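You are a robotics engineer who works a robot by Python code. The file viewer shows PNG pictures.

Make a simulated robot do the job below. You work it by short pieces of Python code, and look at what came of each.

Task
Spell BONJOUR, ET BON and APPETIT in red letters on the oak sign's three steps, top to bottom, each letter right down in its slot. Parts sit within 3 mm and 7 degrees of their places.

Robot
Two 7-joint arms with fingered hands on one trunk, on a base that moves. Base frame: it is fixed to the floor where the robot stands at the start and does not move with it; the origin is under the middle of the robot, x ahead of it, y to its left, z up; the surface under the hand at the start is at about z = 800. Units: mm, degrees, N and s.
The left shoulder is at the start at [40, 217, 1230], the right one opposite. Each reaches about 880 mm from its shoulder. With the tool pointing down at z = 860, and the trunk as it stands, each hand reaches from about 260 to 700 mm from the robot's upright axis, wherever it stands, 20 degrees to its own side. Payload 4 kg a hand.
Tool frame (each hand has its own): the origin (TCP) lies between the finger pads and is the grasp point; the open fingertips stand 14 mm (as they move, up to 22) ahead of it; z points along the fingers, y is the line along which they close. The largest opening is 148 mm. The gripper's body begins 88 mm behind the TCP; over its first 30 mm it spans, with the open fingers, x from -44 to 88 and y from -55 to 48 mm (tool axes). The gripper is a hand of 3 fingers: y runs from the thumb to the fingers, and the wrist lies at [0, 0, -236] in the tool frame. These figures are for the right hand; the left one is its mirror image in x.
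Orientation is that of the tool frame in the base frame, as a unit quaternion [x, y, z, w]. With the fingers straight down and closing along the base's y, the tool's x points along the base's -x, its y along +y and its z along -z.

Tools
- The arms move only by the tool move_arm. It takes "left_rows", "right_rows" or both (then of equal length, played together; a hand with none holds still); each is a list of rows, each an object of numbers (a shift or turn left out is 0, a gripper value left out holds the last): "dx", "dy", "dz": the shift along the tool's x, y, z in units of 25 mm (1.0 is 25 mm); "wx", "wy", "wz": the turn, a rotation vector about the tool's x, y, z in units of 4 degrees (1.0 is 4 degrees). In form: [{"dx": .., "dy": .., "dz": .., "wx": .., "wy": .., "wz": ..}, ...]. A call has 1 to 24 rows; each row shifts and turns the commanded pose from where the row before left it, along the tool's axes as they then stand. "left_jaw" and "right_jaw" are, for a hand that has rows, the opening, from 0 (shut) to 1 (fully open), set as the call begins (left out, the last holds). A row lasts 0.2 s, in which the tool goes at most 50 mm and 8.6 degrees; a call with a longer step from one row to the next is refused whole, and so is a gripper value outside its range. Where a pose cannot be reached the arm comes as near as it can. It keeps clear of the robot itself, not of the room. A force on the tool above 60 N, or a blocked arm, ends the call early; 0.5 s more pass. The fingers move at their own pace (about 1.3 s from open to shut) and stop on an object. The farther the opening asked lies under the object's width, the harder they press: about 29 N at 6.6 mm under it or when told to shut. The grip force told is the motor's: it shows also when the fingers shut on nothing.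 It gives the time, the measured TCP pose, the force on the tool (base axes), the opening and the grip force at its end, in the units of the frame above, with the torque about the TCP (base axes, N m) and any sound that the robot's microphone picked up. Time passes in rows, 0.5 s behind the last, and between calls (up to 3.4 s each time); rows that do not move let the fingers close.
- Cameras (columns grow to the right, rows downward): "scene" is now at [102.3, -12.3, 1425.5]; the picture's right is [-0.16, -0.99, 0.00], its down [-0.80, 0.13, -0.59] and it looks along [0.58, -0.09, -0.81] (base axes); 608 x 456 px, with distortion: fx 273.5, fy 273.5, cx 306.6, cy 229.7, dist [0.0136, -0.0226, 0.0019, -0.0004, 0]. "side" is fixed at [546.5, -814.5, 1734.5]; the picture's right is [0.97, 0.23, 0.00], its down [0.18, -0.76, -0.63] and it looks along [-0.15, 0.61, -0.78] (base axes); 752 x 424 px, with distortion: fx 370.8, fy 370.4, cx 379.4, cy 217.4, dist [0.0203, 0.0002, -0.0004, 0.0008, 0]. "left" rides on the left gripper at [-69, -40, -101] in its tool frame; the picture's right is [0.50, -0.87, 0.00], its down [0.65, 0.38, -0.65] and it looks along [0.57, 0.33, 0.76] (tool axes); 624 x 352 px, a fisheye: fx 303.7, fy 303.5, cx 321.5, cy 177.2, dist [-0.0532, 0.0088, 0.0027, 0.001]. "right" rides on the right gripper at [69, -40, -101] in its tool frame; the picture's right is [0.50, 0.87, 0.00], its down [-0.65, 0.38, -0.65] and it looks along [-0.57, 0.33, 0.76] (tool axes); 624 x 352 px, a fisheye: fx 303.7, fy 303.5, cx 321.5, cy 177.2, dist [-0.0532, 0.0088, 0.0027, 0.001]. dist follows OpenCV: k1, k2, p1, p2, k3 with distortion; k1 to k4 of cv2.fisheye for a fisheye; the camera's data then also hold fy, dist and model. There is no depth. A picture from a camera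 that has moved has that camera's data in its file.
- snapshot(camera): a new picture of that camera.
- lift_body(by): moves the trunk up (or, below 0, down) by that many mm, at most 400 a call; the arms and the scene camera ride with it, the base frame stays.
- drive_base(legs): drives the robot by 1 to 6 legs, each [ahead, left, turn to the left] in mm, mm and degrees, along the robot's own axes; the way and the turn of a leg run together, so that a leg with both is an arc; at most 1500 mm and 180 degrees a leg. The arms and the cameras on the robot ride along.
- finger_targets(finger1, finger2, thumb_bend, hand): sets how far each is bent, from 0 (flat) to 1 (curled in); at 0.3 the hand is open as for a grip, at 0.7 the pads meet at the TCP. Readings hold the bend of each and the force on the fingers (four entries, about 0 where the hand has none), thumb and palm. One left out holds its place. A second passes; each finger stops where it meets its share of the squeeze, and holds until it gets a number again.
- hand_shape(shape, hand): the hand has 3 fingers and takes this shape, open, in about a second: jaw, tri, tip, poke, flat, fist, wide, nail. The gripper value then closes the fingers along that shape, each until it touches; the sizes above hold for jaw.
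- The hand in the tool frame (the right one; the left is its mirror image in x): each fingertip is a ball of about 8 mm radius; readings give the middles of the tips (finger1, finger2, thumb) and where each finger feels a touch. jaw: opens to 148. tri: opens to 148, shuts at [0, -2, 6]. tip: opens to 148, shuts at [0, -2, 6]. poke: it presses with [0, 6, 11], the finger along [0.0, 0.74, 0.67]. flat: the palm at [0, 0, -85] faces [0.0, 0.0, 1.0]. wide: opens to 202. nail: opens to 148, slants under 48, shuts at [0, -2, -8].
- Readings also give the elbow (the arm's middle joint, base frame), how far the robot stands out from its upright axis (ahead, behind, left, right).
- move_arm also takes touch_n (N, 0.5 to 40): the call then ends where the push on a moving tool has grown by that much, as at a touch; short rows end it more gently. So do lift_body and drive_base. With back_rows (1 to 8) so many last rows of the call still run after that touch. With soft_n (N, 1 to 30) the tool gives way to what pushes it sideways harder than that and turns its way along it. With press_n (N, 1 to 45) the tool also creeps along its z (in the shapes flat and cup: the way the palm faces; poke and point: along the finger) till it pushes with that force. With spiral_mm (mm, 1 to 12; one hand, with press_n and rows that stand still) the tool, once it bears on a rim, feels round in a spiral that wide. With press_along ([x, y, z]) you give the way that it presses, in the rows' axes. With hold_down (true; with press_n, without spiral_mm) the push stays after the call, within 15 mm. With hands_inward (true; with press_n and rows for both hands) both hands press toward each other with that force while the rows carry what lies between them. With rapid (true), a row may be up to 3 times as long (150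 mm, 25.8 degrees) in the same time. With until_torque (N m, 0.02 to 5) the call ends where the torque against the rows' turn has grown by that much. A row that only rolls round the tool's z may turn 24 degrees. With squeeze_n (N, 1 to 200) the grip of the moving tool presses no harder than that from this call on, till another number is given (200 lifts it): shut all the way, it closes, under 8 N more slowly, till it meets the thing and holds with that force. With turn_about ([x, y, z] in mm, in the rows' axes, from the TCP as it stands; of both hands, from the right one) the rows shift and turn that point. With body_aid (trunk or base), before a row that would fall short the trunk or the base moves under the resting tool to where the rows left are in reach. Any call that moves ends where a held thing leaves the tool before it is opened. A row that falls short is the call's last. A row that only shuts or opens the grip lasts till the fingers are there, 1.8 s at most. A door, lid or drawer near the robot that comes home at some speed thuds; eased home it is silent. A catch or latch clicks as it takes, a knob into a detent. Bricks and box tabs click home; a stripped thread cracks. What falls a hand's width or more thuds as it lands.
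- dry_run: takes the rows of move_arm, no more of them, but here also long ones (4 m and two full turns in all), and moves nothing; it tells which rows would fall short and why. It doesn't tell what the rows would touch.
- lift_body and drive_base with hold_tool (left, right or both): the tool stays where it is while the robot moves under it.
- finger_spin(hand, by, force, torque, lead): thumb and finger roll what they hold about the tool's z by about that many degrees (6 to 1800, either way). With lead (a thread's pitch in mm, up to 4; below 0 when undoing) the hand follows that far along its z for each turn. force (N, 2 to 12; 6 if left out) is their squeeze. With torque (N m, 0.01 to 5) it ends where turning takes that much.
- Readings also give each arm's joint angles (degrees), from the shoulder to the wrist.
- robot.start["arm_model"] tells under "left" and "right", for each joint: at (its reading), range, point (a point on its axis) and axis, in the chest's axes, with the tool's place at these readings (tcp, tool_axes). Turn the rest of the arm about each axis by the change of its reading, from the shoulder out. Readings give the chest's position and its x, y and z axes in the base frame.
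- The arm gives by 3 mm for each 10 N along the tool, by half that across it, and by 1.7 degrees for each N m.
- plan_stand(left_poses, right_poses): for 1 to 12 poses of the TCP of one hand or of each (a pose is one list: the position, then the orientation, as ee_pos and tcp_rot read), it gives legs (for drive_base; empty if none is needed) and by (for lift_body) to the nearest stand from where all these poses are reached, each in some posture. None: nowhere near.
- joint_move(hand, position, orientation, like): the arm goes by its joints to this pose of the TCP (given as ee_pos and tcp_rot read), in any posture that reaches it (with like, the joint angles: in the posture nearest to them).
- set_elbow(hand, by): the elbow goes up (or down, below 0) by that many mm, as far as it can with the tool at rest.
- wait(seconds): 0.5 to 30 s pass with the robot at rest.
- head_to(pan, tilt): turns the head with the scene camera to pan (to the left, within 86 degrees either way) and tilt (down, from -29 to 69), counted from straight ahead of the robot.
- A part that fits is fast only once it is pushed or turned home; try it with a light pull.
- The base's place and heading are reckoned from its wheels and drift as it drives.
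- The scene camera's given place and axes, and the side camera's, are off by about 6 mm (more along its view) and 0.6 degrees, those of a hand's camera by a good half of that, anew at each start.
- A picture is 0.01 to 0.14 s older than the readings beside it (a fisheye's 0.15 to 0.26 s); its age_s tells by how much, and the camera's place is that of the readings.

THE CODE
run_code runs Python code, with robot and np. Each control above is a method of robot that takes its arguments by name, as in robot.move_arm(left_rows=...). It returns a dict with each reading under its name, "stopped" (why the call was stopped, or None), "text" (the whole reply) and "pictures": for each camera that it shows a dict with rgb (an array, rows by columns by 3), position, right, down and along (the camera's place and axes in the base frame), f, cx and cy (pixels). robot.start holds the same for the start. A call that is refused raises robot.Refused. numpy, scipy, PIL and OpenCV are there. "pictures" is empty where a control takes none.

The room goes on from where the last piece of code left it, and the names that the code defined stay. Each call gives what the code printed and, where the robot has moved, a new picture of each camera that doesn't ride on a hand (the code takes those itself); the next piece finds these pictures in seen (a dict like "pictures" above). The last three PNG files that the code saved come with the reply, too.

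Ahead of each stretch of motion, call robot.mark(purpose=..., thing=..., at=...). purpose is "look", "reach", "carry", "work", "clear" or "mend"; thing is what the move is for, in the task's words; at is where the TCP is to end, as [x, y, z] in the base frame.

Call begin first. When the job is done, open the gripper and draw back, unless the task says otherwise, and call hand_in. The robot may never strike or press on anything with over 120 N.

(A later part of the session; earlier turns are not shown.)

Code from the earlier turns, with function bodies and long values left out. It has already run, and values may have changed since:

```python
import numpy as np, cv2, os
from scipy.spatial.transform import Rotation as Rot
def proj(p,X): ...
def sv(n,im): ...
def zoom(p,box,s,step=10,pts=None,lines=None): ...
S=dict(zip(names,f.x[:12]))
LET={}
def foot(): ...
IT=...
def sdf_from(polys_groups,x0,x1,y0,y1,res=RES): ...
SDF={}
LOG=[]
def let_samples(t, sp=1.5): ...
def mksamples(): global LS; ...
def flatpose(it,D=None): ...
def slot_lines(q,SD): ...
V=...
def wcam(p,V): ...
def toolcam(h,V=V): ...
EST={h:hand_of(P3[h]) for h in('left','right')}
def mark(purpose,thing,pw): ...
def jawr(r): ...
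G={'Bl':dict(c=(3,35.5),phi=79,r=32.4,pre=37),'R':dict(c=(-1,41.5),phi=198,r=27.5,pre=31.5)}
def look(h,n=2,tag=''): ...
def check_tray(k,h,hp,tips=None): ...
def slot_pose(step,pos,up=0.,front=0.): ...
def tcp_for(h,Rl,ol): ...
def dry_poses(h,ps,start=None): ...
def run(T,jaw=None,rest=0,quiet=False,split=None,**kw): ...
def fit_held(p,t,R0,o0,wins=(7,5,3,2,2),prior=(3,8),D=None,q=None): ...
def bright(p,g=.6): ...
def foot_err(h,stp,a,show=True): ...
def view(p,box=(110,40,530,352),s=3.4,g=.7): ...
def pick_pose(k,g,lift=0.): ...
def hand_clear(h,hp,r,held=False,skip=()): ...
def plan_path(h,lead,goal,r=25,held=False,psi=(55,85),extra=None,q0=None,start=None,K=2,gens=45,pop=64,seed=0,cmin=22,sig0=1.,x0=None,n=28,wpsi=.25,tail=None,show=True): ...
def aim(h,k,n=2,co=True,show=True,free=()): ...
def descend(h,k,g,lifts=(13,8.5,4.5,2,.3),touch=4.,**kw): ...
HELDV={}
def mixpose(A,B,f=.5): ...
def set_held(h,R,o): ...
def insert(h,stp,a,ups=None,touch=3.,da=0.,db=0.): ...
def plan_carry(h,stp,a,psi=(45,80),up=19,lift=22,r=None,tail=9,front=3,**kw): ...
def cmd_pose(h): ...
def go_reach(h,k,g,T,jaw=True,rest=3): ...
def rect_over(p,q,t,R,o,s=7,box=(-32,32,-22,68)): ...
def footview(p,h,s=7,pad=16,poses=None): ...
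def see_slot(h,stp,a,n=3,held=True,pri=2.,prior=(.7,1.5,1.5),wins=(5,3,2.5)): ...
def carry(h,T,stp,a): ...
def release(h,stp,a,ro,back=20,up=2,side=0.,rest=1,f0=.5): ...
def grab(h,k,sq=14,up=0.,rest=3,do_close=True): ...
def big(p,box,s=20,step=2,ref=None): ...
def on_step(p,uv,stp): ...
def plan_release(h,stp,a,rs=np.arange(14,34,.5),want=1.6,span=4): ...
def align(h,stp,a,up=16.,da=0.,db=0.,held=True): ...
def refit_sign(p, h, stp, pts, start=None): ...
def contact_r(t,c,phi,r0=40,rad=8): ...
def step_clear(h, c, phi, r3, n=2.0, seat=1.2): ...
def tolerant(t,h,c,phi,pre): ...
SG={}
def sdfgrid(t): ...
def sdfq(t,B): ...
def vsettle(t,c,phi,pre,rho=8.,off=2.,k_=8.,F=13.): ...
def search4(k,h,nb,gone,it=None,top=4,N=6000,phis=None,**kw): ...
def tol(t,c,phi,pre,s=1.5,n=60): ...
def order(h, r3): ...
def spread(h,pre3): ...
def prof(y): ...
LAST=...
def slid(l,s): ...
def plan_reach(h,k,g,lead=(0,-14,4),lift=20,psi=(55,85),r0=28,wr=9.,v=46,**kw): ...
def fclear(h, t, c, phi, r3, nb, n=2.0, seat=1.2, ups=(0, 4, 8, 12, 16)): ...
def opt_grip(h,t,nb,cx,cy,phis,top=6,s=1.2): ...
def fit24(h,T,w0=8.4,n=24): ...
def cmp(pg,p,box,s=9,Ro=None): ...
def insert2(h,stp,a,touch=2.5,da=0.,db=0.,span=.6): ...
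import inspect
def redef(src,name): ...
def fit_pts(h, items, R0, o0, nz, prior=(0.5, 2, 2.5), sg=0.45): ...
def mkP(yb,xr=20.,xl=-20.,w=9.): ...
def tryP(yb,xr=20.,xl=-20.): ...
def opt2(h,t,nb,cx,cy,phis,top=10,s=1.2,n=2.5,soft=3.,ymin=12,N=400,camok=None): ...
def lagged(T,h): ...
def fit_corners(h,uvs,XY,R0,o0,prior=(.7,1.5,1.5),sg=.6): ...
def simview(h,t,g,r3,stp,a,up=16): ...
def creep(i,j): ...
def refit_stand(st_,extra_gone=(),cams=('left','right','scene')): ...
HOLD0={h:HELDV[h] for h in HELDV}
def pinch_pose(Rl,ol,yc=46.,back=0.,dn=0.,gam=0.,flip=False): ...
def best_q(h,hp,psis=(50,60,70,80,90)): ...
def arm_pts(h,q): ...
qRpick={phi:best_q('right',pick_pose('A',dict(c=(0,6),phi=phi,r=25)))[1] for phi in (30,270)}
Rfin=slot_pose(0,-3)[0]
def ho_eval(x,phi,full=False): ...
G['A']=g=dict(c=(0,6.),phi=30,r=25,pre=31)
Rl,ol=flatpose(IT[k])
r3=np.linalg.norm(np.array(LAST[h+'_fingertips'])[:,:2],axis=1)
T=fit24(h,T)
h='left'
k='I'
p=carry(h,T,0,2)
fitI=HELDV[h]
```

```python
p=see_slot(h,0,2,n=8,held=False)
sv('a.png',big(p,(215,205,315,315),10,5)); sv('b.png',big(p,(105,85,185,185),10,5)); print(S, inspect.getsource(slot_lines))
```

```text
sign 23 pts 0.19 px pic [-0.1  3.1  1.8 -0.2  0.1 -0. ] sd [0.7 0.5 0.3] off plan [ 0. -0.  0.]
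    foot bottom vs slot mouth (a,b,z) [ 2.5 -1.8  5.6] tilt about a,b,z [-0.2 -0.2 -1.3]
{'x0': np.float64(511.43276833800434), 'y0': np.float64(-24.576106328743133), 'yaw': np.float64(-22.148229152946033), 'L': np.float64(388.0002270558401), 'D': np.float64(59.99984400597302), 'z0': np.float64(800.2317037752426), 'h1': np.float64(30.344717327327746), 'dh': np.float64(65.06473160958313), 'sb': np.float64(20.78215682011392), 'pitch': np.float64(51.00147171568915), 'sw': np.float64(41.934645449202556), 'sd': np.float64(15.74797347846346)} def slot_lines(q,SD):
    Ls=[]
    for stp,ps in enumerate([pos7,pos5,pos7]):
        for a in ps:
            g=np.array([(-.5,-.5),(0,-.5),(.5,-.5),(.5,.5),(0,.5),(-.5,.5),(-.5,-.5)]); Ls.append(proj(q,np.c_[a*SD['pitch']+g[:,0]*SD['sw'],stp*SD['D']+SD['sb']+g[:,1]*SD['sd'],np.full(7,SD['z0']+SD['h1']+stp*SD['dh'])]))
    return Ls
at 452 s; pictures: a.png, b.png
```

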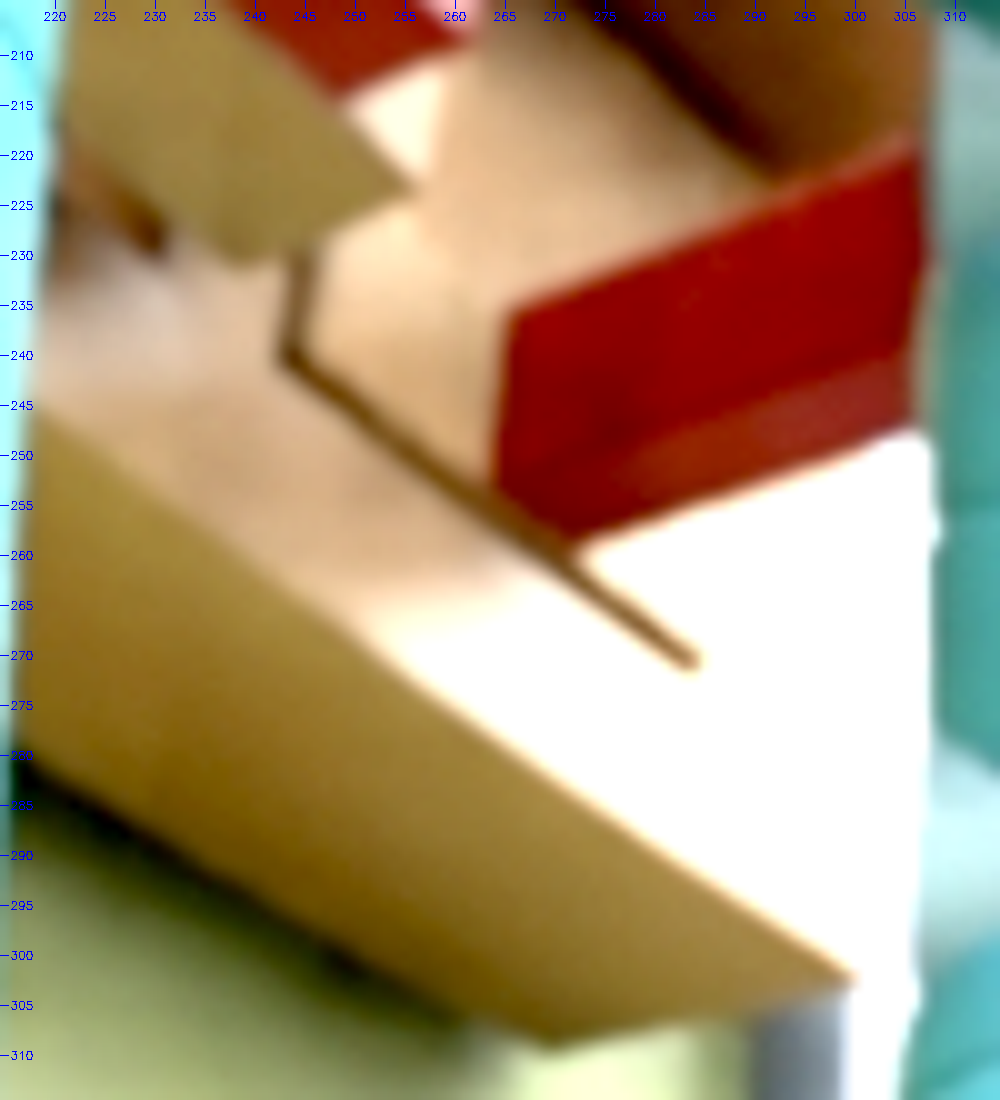

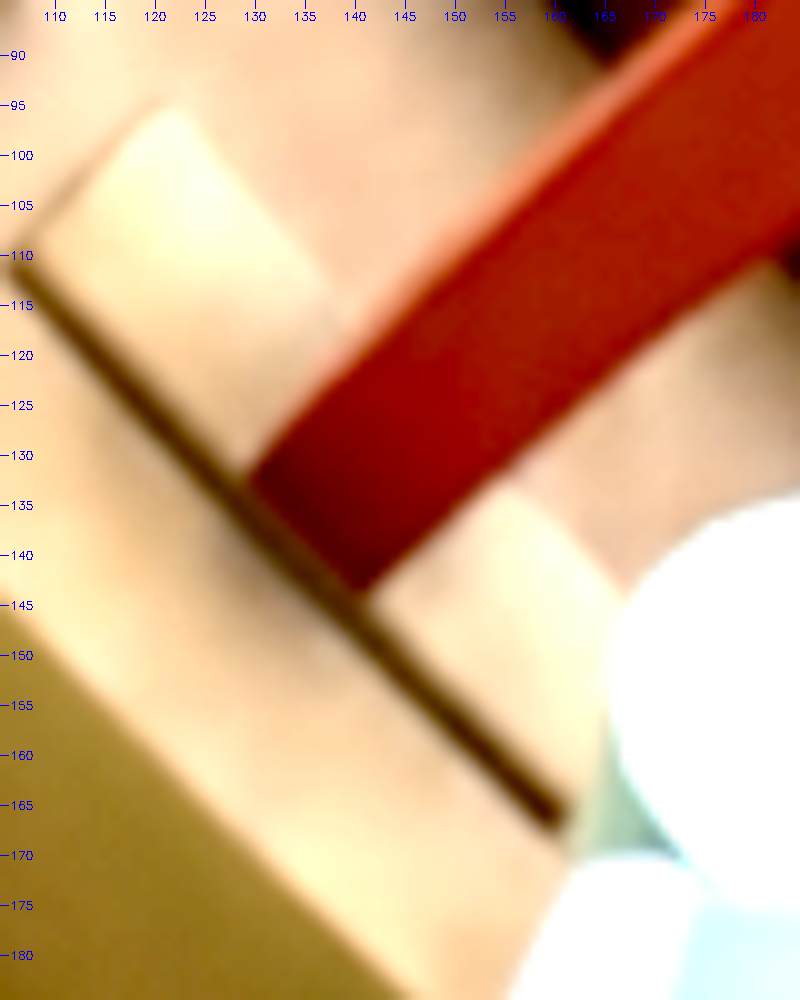

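```python
bf=S['sb']-S['sd']/2; hw=S['sw']/2
pts=[((231,231.3),(102+hw,bf)),((241.8,240.8),(153-hw,bf)),((284.6,272.4),(153+hw,bf)),((104.8,111.3),(51-hw,bf)),((300.5,302.8),(194,0))]
q=wcam(p,V); print((proj(q,np.array([[*ab,830.58] for uv,ab in pts]))-np.array([uv for uv,ab in pts])).round(1).tolist())
refit_sign(p,h,0,pts); foot_err(h,0,2)
print(on_step(p,[(218,245),(250,268),(105,144.5),(145,184)],0).round(1).tolist())
```

```text
[[-0.3, 0.6], [-0.4, -0.2], [0.0, 1.2], [-1.3, -0.4], [1.0, -0.8]]
 refit [ 0.1  2.8  1.2 -0.3  0.  -0.1] [[-0.3, 0.5], [-0.4, -0.3], [-0.1, 0.9], [-0.7, 0.0], [0.8, -1.1]] hand [105.3   9.8 900.4]
    foot bottom vs slot mouth (a,b,z) [ 2.2 -2.2  5.9] tilt about a,b,z [-0.3 -0.2 -1.3]
[[116.3, -0.4], [141.8, -0.2], [40.7, -0.3], [66.8, -0.5]]
at 452 s; pictures: none, as the robot has not moved
```

```python
set_held(h,*mixpose(HELDV[h],(HOLD0[h][0],HELDV[h][1]),.4)); foot_err(h,0,2)
p=align(h,0,2,up=15.4,da=.6,db=-.1,held=False)
sv('b.png',big(p,(215,195,305,295),10,5))
```

```text
foot bottom vs slot mouth (a,b,z) [ 2.1 -2.2  5.9] tilt about a,b,z [-0.3 -0.2 -0.9]
t 453.3 stopped: None | chest z 1058.7
  left abz [101.4  14.  896.5] F [0.25, -0.33, 0.03] gap 12.4 grip 13.0 q [  72   -4 -104  104   40 -146  -24] elbow [-166. -150.  942.]
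     ff [ 9.6 11.9 15.6] tips [[-12.1, 5.7, 4.8], [10.3, 5.2, 5.6], [0.3, -13.5, 6.4]] touch [[-10.2, 1.8, 5.0], [7.9, 2.4, 4.6], [0.6, -8.5, 6.0]]
 sign 31 pts 0.1 px pic [-0.   1.1  1.6 -0.2  0.1 -0. ] sd [0.7 0.5 0.4] off plan [-0.9  1.2 -1.2]
    foot bottom vs slot mouth (a,b,z) [-0.1  1.3  1. ] tilt about a,b,z [ 0.2 -0.2  0.1]
at 453 s; pictures: scene, side, a.png, b.png
```

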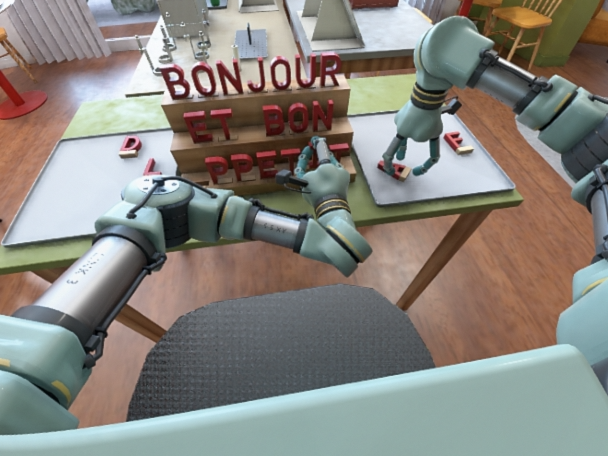

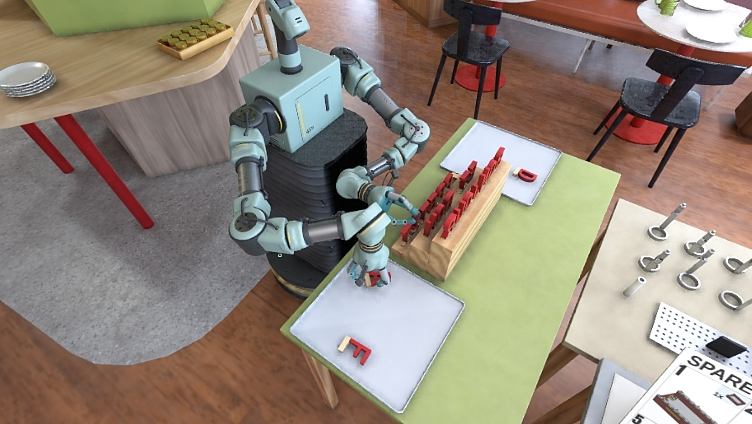

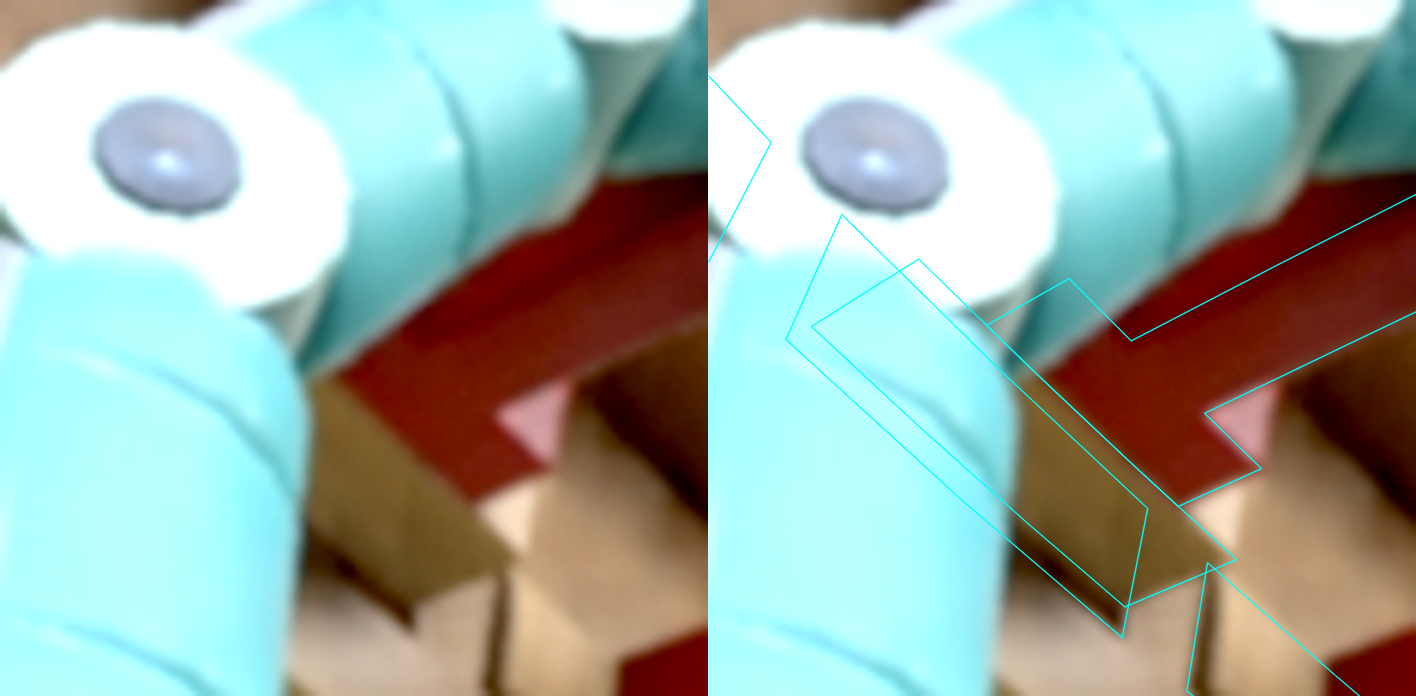

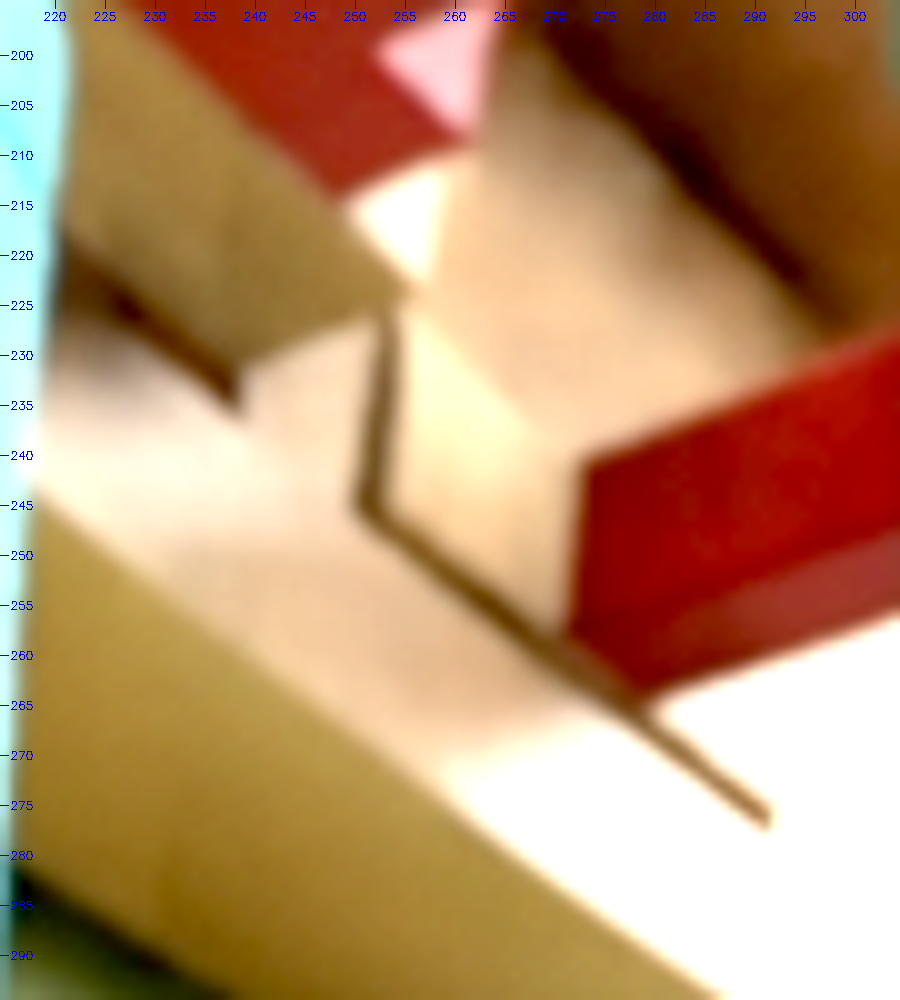

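```python
r=insert(h,0,2,ups=[14.3,13.8,13.1,12.3,11.3,10,8,6,4,2.6,1.6,.8,0,-.8],touch=3.,da=.45,db=.6)
p=see_slot(h,0,2,n=4,held=False); sv('a.png',footview(p,h,6))
```

```text
t 456.9 stopped: stopped in row 14 (left hand): the force on the tool changed by as much as was asked; the commanded pose now lies on the row's line, as far along as the tool got | chest z 1058.7
  left abz [102.6  13.2 884.7] F [0.0, -0.3, 1.1] gap 12.5 grip 13.6 q [  72   -4 -106  103   38 -145  -24] elbow [-164. -152.  938.]
     ff [ 9.8 12.6 16.4] tips [[-11.5, 5.1, 4.9], [10.3, 5.2, 5.6], [0.3, -13.5, 6.4]] touch [[-10.5, 1.5, 4.3], [7.5, 1.3, 5.2], [0.2, -9.2, 5.7]]
!! left stopped in row 14 (left hand): the force on the tool changed by as much as was asked; the commanded pose now lies on the row's line, as far along as the tool got off by [-1.4   0.93  4.32]
   went down 11.8 -> foot bottom at -10.8
 sign 12 pts 0.09 px pic [-0.4  1.5  1.6 -0.1 -0.1  0. ] sd [0.7 0.5 0.4] off plan [ 1.1 -1.1 -1.8]
    foot bottom vs slot mouth (a,b,z) [ -0.4   0.7 -11.5] tilt about a,b,z [0.3 0.5 0.3]
at 457 s; pictures: scene, side, a.png
```

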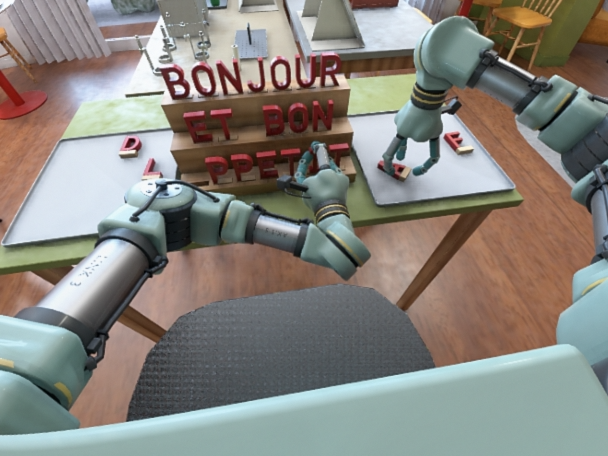

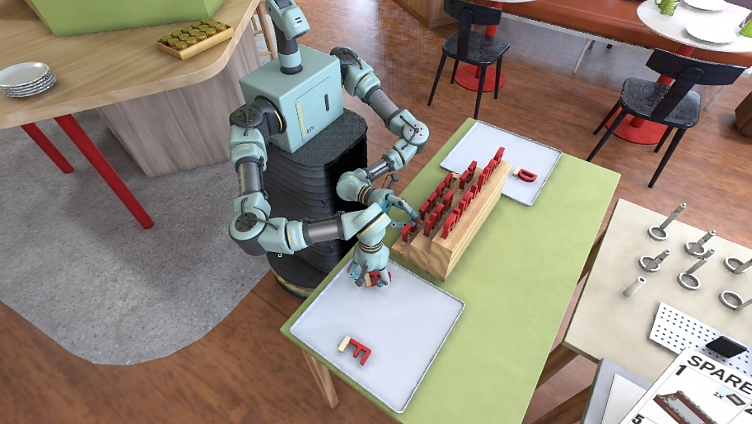

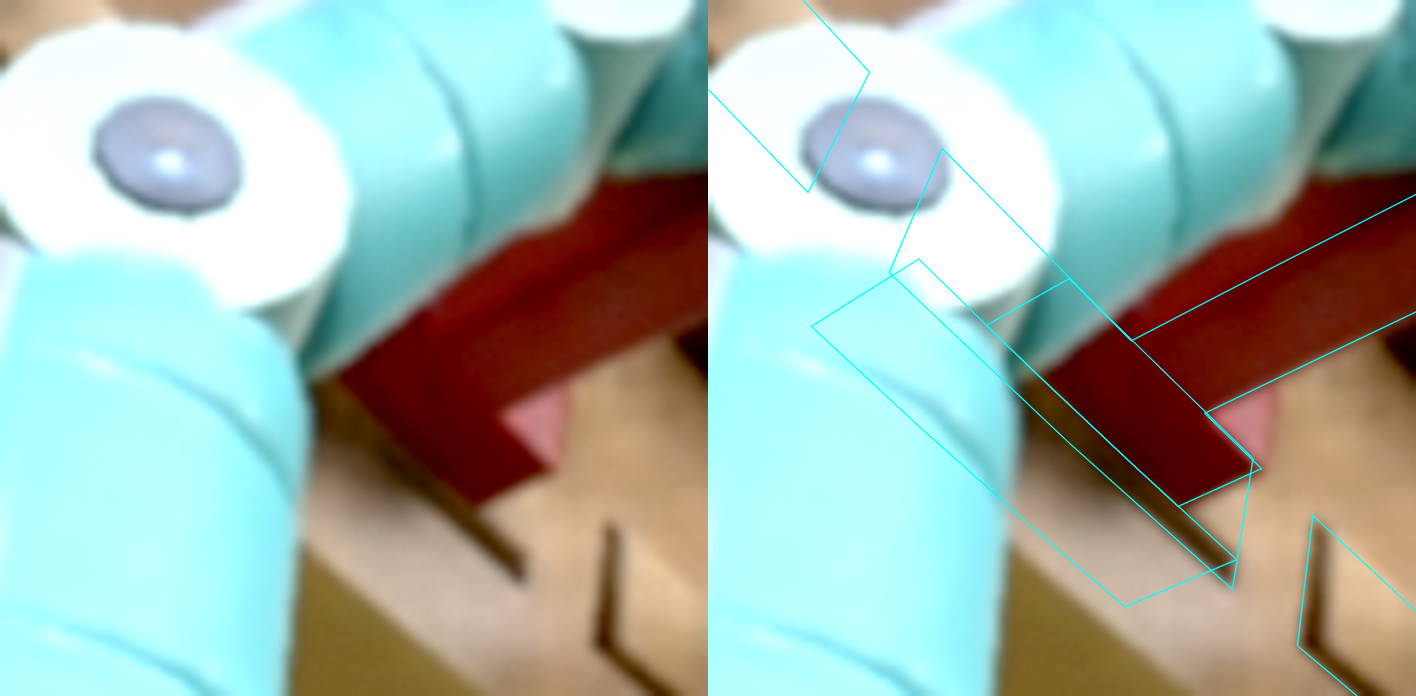

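```python
EST[h]=cmd_pose(h); rel=plan_release(h,0,2); s0=EST[h]
T=[(s0[0]+[rel[1]*f,-b,rel[2]*f],s0[1]) for b,f in((0,.5),(.3*21,.9),(.75*21,1),(21,1))]
d=dry_poses(h,T,EST[h]); print(d); assert d=='every row is in reach'
r=release(h,0,2,rel[0],back=21,up=rel[2],side=rel[1],rest=3)
p=look(h,4,'after I'); sv('c.png',view(p,s=2.6))
```

```text
release r 22.0 shift 0.0 0.0 own 4.0 step 21.0 nb 5.8
every row is in reach
t 459.2 stopped: None | chest z 1058.7
  left abz [102.9  -7.3 885.3] F [-0.24, 0.08, -0.04] gap 27.7 grip 0.0 q [  68   -4 -103  106   38 -150  -25] elbow [-161. -161.  917.]
     ff [0. 0. 0.] tips [[-19.1, 10.5, 6.5], [19.3, 10.7, 5.6], [-0.4, -22.5, 6.4]] touch None
at 459 s; pictures: scene, side, c.png
```

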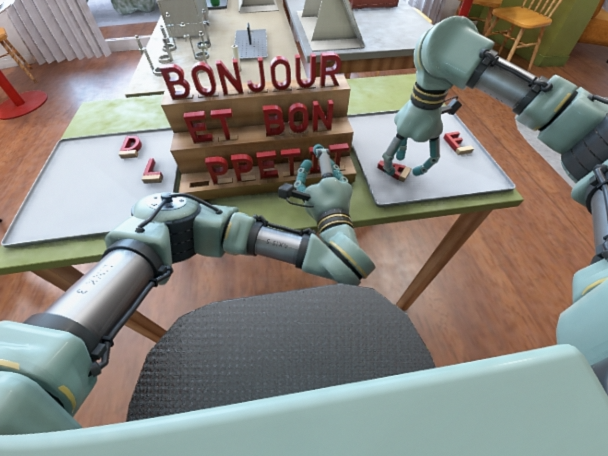

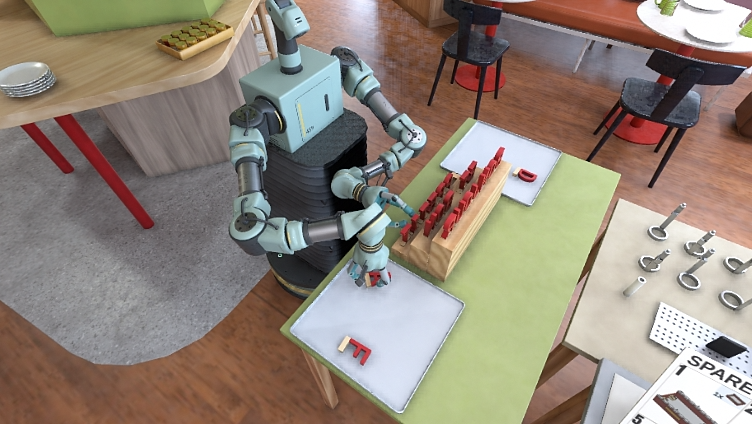

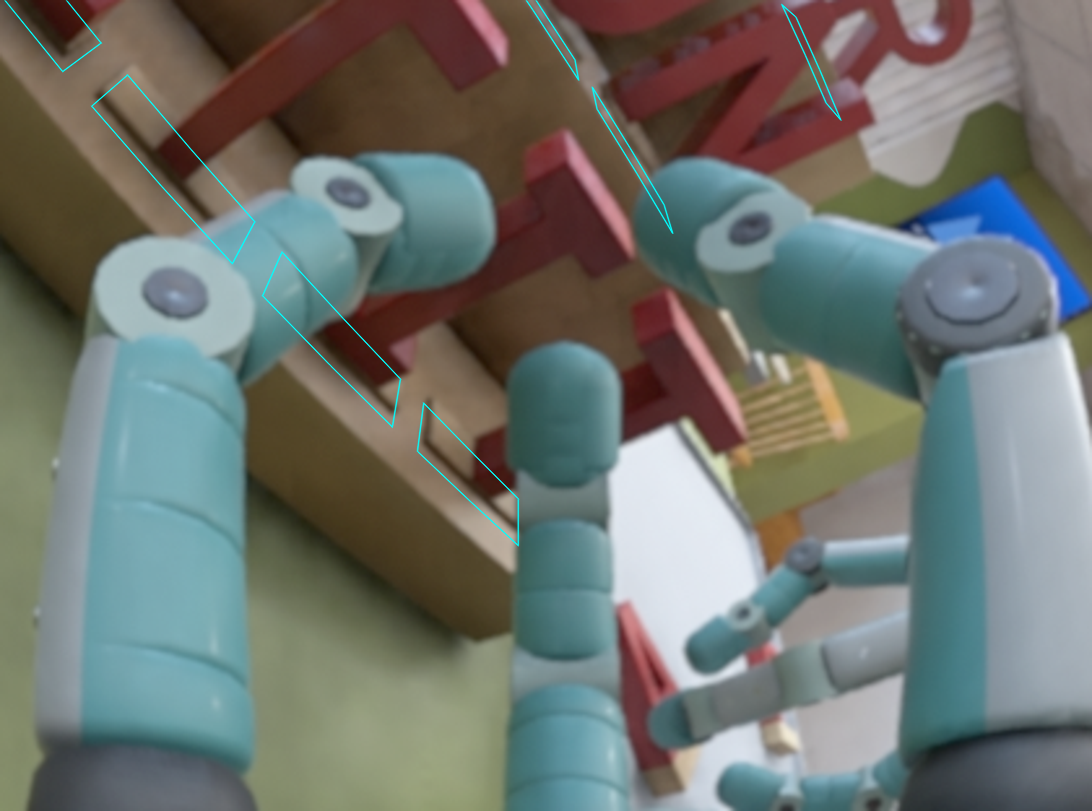

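```python
def mkA(wb,wt,y0,y1,sw=9.25):
    sl=(wb-wt)/60; xi=lambda y:wb-sw-sl*y; ya=(wb-sw)/sl
    return [[(-wb,0),(-xi(0),0),(-xi(y0),y0),(xi(y0),y0),(xi(0),0),(wb,0),(wt,60),(-wt,60)],[(-xi(y1),y1),(0,ya),(xi(y1),y1)]]
A_OLD=LET['A']; pa=[q_ for q_ in LOG if q_['tag']=='aim A']; print([q_['id'] for q_ in pa])
byid={q_['id']:q_ for q_ in LOG}
views=[(pa[-1],wcam(pa[-1],V),*flatpose(IT['A'])),(byid[144],toolcam('right'),*byid[144]['held'][1:3]),(byid[145],toolcam('right'),*byid[145]['held'][1:3])]
def tryA(*a):
    LET['A']=mkA(*a); LS['A']=let_samples('A'); out=[]
    for p_,q,R_,o_ in views:
        R,o,m,r_=fit_held(p_,'A',R_,o_,wins=(4,2.5,2),prior=(1.,.5),q=q); out.append(np.sqrt(np.mean(np.minimum(r_**2,1))))
    return np.round(out,3)
for a in [(20.3,7,12,21),(20,6.7,12,21),(20,6.5,12.3,21.3),(19.8,6.5,12.3,21.3),(20,6.7,12.6,21.6),(19.8,6.5,12.6,21.6,9.),(20,6.5,12.6,21.6,9.),(20,6.7,12.6,21.6,9.),(20,6.3,12.6,21.6,9.)]: print(a,tryA(*a))
```

```text
[143, 162, 163]
(20.3, 7, 12, 21) [0.49 0.67 0.68]
(20, 6.7, 12, 21) [0.59 0.65 0.66]
(20, 6.5, 12.3, 21.3) [0.62 0.64 0.64]
(19.8, 6.5, 12.3, 21.3) [0.65 0.65 0.65]
(20, 6.7, 12.6, 21.6) [0.56 0.65 0.65]
(19.8, 6.5, 12.6, 21.6, 9.0) [0.52 0.63 0.64]
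(20, 6.5, 12.6, 21.6, 9.0) [0.5  0.62 0.63]
(20, 6.7, 12.6, 21.6, 9.0) [0.46 0.63 0.61]
(20, 6.3, 12.6, 21.6, 9.0) [0.54 0.63 0.62]
at 459 s; pictures: none, as the robot has not moved
```

```python
print(tryA(20.1,6.7,12.4,21.4,9.15)); SDF['A']=sdf_from([LET['A'],[foot()]],-100,100,-70,130); SG.pop('A',None)
h='right'; k='A'; g=G['A']
p=aim(h,k); ct=check_tray(k,h,pick_pose(k,g,1.5)); print(ct); assert ct[0].min()>2
mark('reach','letter A',pick_pose(k,g,1.)[0])
r=descend(h,k,g,lifts=(13,8.5,4.5,2.0))
if not r['stopped']:
    s0=EST[h]; run({h:[(s0[0]+[0,0,d],s0[1]) for d in (-.1,-.3,-.5,-.6)]},jaw={h:jawr(22.3)},rest=2,squeeze_n=12)
    p=grab(h,k,do_close=False)
```

```text
[0.51 0.65 0.65]
 aim [(None, 48, 0.15), ('A', 158, 0.28)] 
   pic [ 1.5 -0.2  1.7 -0.1 -0.2 -0.1] sd [0.6 0.8 0.5] off plan [-2.1  0.8 -0.9] [-0.   0.1  0.1] letter moved {'A': array([-1.2,  0.3,  0. ])}
(array([3.3, 3.6, 2.8]), [[0.1, -25.4, -4.2], [-27.6, 20.9, -3.8], [26.7, 21.1, -4.0]])
t 460.6 stopped: None | chest z 1058.7
  right abz [304.4   8.1 821.5] F [0.7, -0.1, 0.0] gap 46.3 grip 0.2 q [  81   47  -75   88  125 -122  -87] elbow [ 454. -224. 1024.]
     ff [0.1 0.1 0. ] tips [[27.2, 15.6, 6.3], [-26.7, 16.5, 5.9], [0.3, -30.7, 6.1]] touch None
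t 462.2 stopped: None | chest z 1058.7
  right abz [303.7   8.8 821.3] F [-0.22, -0.08, 0.36] gap 37.3 grip 8.3 q [  81   47  -75   88  125 -122  -87] elbow [ 454. -224. 1024.]
     ff [6.2 7.8 7.4] tips [[20.6, 11.9, 5.0], [-20.7, 13.4, 6.4], [-1.0, -25.7, 5.0]] touch [[16.9, 9.5, 5.2], [-18.3, 9.0, 5.4], [-1.7, -20.5, 5.2]]
 grab A [(None, 36)] hand off plan [ 1.5 -0.2  1.6]
   shift in closing [0.8 0.8 0. ] [ 0.   0.  -0.3]
 fit2 red 108 pts 0.23 px bias -0.4/-0.6 foot [('bot', -0.2), ('bot', -0.0), ('top', -0.0), ('top', 0.1), ('L', 0.4), ('R', 0.0)] moved [0.3 0.8 0.1] [ 0.2 -0.1  0.1]
   TCP in letter [-1.   5.3  1.9] tips in letter [[-0.9, -18.5, -3.0], [-22.9, 16.4, -4.9], [20.7, 19.1, -2.9]] bend [0.61, 0.61, 0.59]
at 462 s; pictures: scene, side, b.png
```

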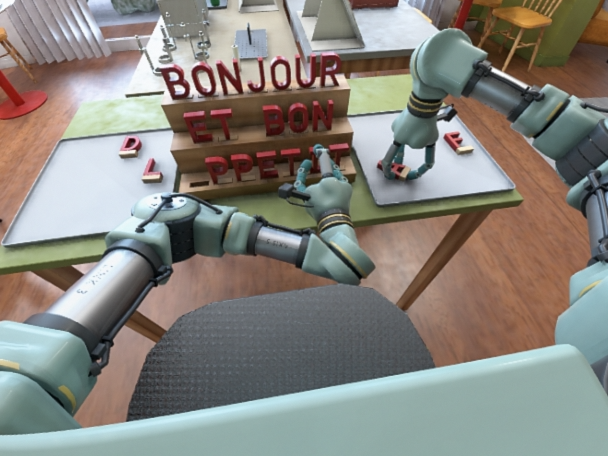

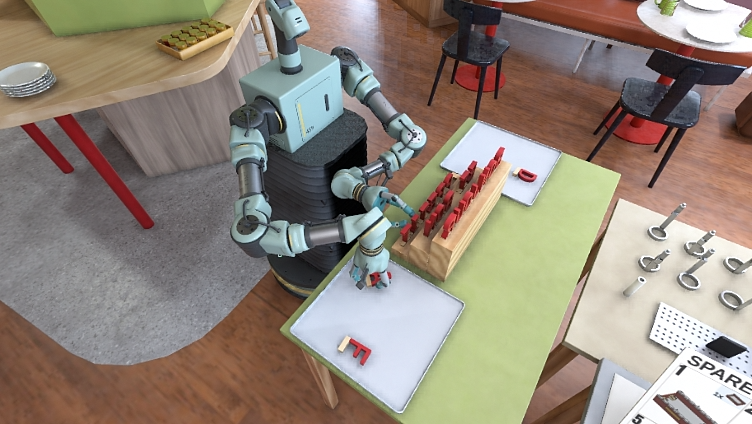

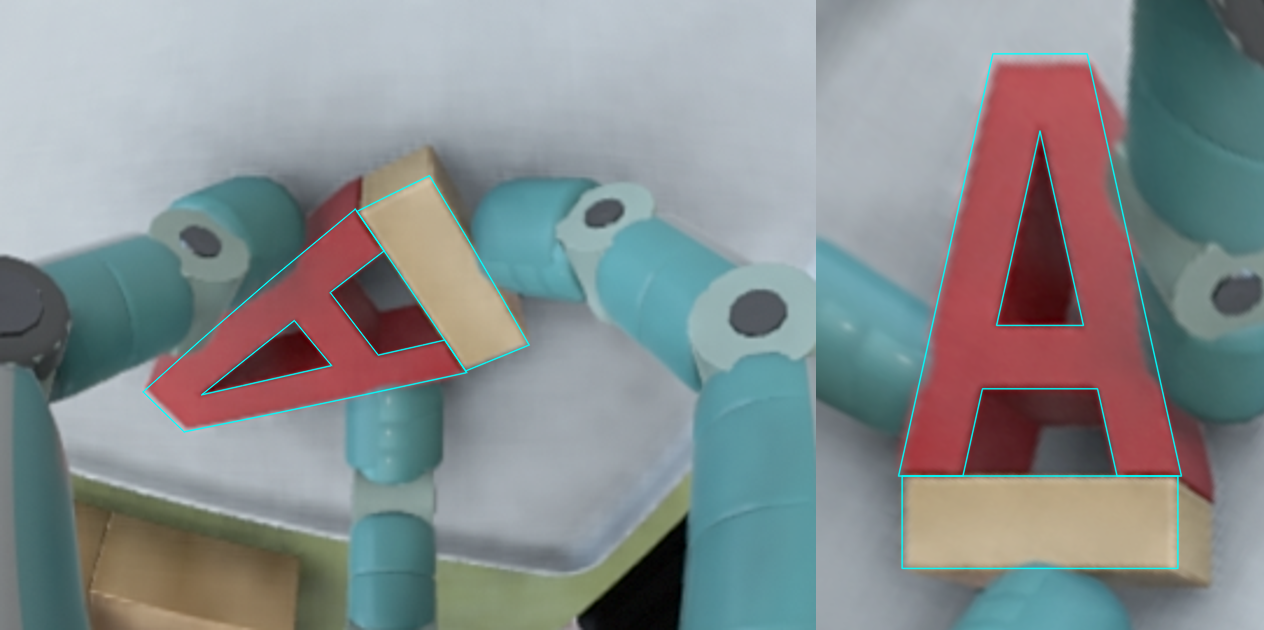

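```python
Rpick=flatpose(IT['A'])[0]; qRpick[30]=np.array(LAST['right_joint angles']); qLI=np.array(LAST['left_joint angles'])
f_=lambda x:ho_eval(x,30)-8*min((Rot.from_rotvec(np.radians(x[3:])).as_matrix()@Rfin)[2,1],.6)
rng=np.random.default_rng(3); outs=[]
for m0 in (np.array([-50,-50,970,-35,-65,55.]),np.array([0,-60,960,-20,-40,30.])):
    m=m0; sg=np.array([40,25,30,15,18,18.]); bst=(1e9,m)
    for it in range(16):
        X=m+rng.normal(size=(45,6))*sg; cs=np.array([f_(x) for x in X]); o_=np.argsort(cs)[:8]; m=X[o_].mean(0); sg=.7*sg+.3*X[o_].std(0)
        if cs[o_[0]]<bst[0]: bst=(cs[o_[0]],X[o_[0]])
    c,Rl,ol,hr,hl,A_,cl,dd=ho_eval(bst[1],30,True); outs.append(bst)
    print(round(bst[0],1),bst[1].round(),'n',Rl[:,2].round(2),'up',Rl[:,1].round(2),'clear',cl,round(dd)); [print('   ',a[1].round(),a[2:]) for a in A_]
```

```text
-31.7 [  -8.   18. 1044.  -18.  -68.   56.] n [ 0.47 -0.58  0.67] up [-0.88 -0.27  0.38] clear 62.1 229
    [  97.   32.  -73.  113.   95.  -85. -109.] (80, (144, 122), np.float64(30.57650758525449))
    [ 90.  45. -76. 103. 127. -45. 125.] (80, (165, 86), np.float64(27.30182097713555))
    [ 92.  50. -77. 104. 133. -47. 122.] (80, (175, 101), np.float64(30.385230941786233))
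    [ 101.   35.  -72.  117.  101.  -87. -107.] (80, (150, 155), np.float64(27.119179247492355))
-34.0 [ 112.   30. 1050.  -33.  -68.   48.] n [ 0.25 -0.58  0.77] up [-0.96 -0.03  0.29] clear 51.1 229
    [ 103.   42.  -75.  112.  109.  -98. -106.] (80, (162, 126), np.float64(32.36270454106955))
    [ 78.  21. -57.  82. 132. -63. 122.] (60, (101, 47), np.float64(29.95377268997163))
    [ 78.  25. -56.  83. 136. -66. 122.] (60, (110, 53), np.float64(28.301003636286964))
    [ 108.   44.  -75.  113.  115. -100. -104.] (80, (165, 163), np.float64(30.598760776371932))
at 462 s; pictures: none, as the robot has not moved
```

```python
def ho_pose(x):
    Rl=Rot.from_rotvec(np.radians(x[3:])).as_matrix()@Rfin; return Rl,x[:3]-Rl@[0,30,0]
CANDS={'low':np.array([-51,-62,950,-42,-76,62.]),'high':outs[0][1],'mid':np.array([-30,-35,985,-28,-68,56.])}
h='left'; EST[h]=s0=cmd_pose(h); PLS={}
for nm,x in CANDS.items():
    Rl,ol=ho_pose(x); c,_,_,hr,hl,A_,cl,dd=ho_eval(x,30,True); print('==',nm,round(c,1),cl,[(a[1].round().tolist(),a[2],a[3]) for a in A_[:2]])
    goal=pinch_pose(Rl,ol,back=48,dn=-5.7)
    pl=plan_path(h,[(s0[0]+[-3,-10,8],s0[1])],goal,r=18,psi=(55,85),K=3,wr=10.,gens=110,cmin=30); PLS[nm]=pl
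    pl2=plan_path(h,[],pinch_pose(*slot_pose(0,-3,45,8)),r=18,psi=(72,88),K=2,wr=10.,gens=50,cmin=24,start=goal,q0=pl['q'])
```

```text
== low -24.3 46.4 [([93.0, 16.0, -73.0, 114.0, 117.0, -118.0, -82.0], 80, (112, 160)), ([42.0, 48.0, -38.0, 113.0, 132.0, -53.0, 123.0], 60, (133, 92))]
cost 40.4 {'rows': 14.9, 'len': 3.5, 'joints': 4.1, 'psi': 7.9, 'hand': 0.1, 'col': 1.1, 'behind': 8.8, 'bend': 0.1} psi 116 extra 0 q [ 110   58 -134  111 -141  -42   39] x [-103   14    3  -10  -13  -21   15  -18   37  -13   -2    3    4  -10   24   -4    1    2]
cost 80.7 {'rows': 11.2, 'len': 1.4, 'joints': 1.4, 'psi': 19.3, 'lim': 47.3} psi 165 extra 0 q [ 135    3 -163   83 -180  -65   38] x [ -2 -16  49   3   7  -4 -10   0  -4   2  -1   3]
== high -28.7 62.1 [([97.0, 32.0, -73.0, 113.0, 95.0, -85.0, -109.0], 80, (144, 122)), ([90.0, 45.0, -76.0, 103.0, 127.0, -45.0, 125.0], 80, (165, 86))]
cost 36.5 {'rows': 29.2, 'len': 3.6, 'joints': 3.5, 'bend': 0.2} psi 55 extra -1 q [ 71  43 -43 103 124 -72 138] x [-66  53 222 -30  28  -5  -7 -37  16   8   6   5 -16  -4  -9   2  -1  -2]
cost 12.3 {'rows': 9.0, 'len': 2.1, 'joints': 1.1} psi 77 extra 0 q [  93   27  -74   83  142 -137  108] x [-39  15  28  -8  -7  -1  -2  -1  -6   1  -1  -1]
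== mid -19.8 67.2 [([93.0, 26.0, -73.0, 122.0, 99.0, -101.0, -88.0], 80, (133, 155)), ([79.0, 52.0, -74.0, 110.0, 135.0, -43.0, 115.0], 80, (163, 108))]
cost 40.3 {'rows': 30.0, 'len': 3.4, 'joints': 3.5, 'col': 0.5, 'behind': 2.8, 'bend': 0.1} psi 55 extra -1 q [ 56  47 -36 109 131 -71 132] x [-58 107 148 -56  15 -18  17 -37  40   5   6   3  -9 -28  -4  -3  -5   3]
cost 11.9 {'rows': 9.3, 'len': 1.4, 'joints': 1.2} psi 75 extra 0 q [  91   26  -71   83  143 -140  111] x [-33  25  30  -8  -5  -3  -6  -3  -7   0  -2   0]
at 462 s; pictures: scene, side
```

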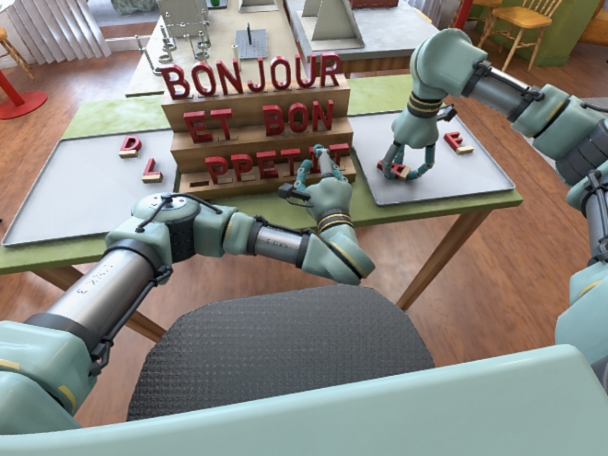

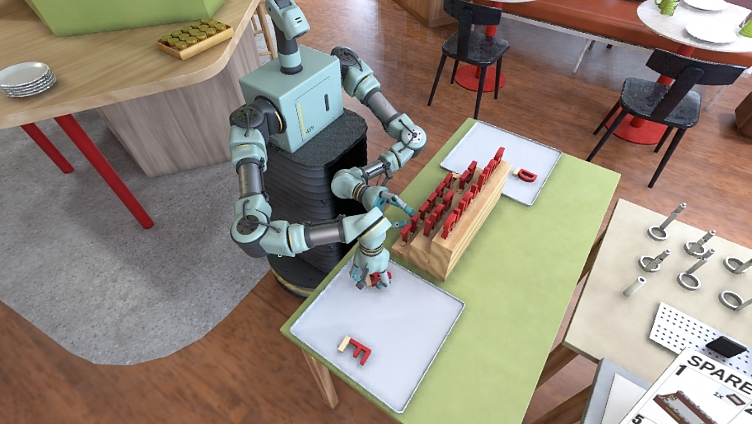

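```python
def f_(x):
    r_=ho_eval(x,30,True)
    if np.isscalar(r_): return r_
    c,Rl,ol,hr,hl,A_,cl,dd=r_
    return c-6*min(Rl[2,1],.7)+.35*sum(max(72+a[1][5],0) for a in A_[:3])+.03*max(x[2]-1000,0)+.05*max(x[1],0)
rng=np.random.default_rng(4); outs=[]
for m0 in (np.array([-30,-30,990,-25,-50,55.]),np.array([-60,-50,960,-10,-45,70.]),np.array([40,-30,990,-30,-50,40.])):
    m=m0; sg=np.array([40,25,30,15,15,18.]); bst=(1e9,m)
    for it in range(16):
        X=m+rng.normal(size=(45,6))*sg; cs=np.array([f_(x) for x in X]); o_=np.argsort(cs)[:8]; m=X[o_].mean(0); sg=.7*sg+.3*X[o_].std(0)
        if cs[o_[0]]<bst[0]: bst=(cs[o_[0]],X[o_[0]])
    c,Rl,ol,hr,hl,A_,cl,dd=ho_eval(bst[1],30,True); outs.append(bst)
    print(round(bst[0],1),bst[1].round(),'n',Rl[:,2].round(2),'up',Rl[:,1].round(2),'clear',cl,round(dd)); [print('   ',a[1].round(),a[2:]) for a in A_]
```

```text
-28.2 [-33. -11. 987. -30. -64.  54.] n [ 0.36 -0.52  0.77] up [-0.92 -0.09  0.38] clear 44.8 229
    [ 93.  25. -74. 117.  98. -99. -87.] (80, (131, 134), np.float64(27.062384103040927))
    [ 66.  42. -49.  99. 134. -70. 127.] (60, (131, 82), np.float64(24.96985782238255))
    [ 66.  45. -47.  99. 139. -74. 126.] (60, (140, 85), np.float64(25.024798213462418))
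    [  97.   27.  -71.  120.  104. -102.  -84.] (80, (135, 162), np.float64(23.818382631963914))
-29.5 [-112.    5.  996.  -18.  -64.   55.] n [ 0.49 -0.58  0.65] up [-0.87 -0.23  0.44] clear 47.1 229
    [ 91.  17. -75. 112.  82. -89. -93.] (80, (115, 119), np.float64(32.276892978322394))
    [ 66.  50. -44. 101. 132. -74. 124.] (60, (151, 86), np.float64(27.642118565246335))
    [ 66.  54. -43. 100. 138. -77. 123.] (60, (160, 105), np.float64(26.182829487287336))
    [ 94.  20. -73. 117.  88. -93. -89.] (80, (120, 147), np.float64(27.017928481696913))
-28.7 [  98.   -8. 1017.  -37.  -59.   47.] n [ 0.28 -0.54  0.8 ] up [-0.92  0.09  0.38] clear 55.7 229
    [100.  43. -74. 121. 109. -99. -90.] (80, (165, 144), np.float64(23.35807328103442))
    [ 76.  22. -57.  85. 136. -73. 128.] (60, (101, 61), np.float64(24.22491195397663))
    [ 77.  26. -56.  85. 140. -76. 127.] (60, (110, 62), np.float64(23.527534244409026))
    [ 105.   45.  -74.  122.  115. -101.  -88.] (80, (168, 177), np.float64(21.76062412655307))
at 462 s; pictures: none, as the robot has not moved
```

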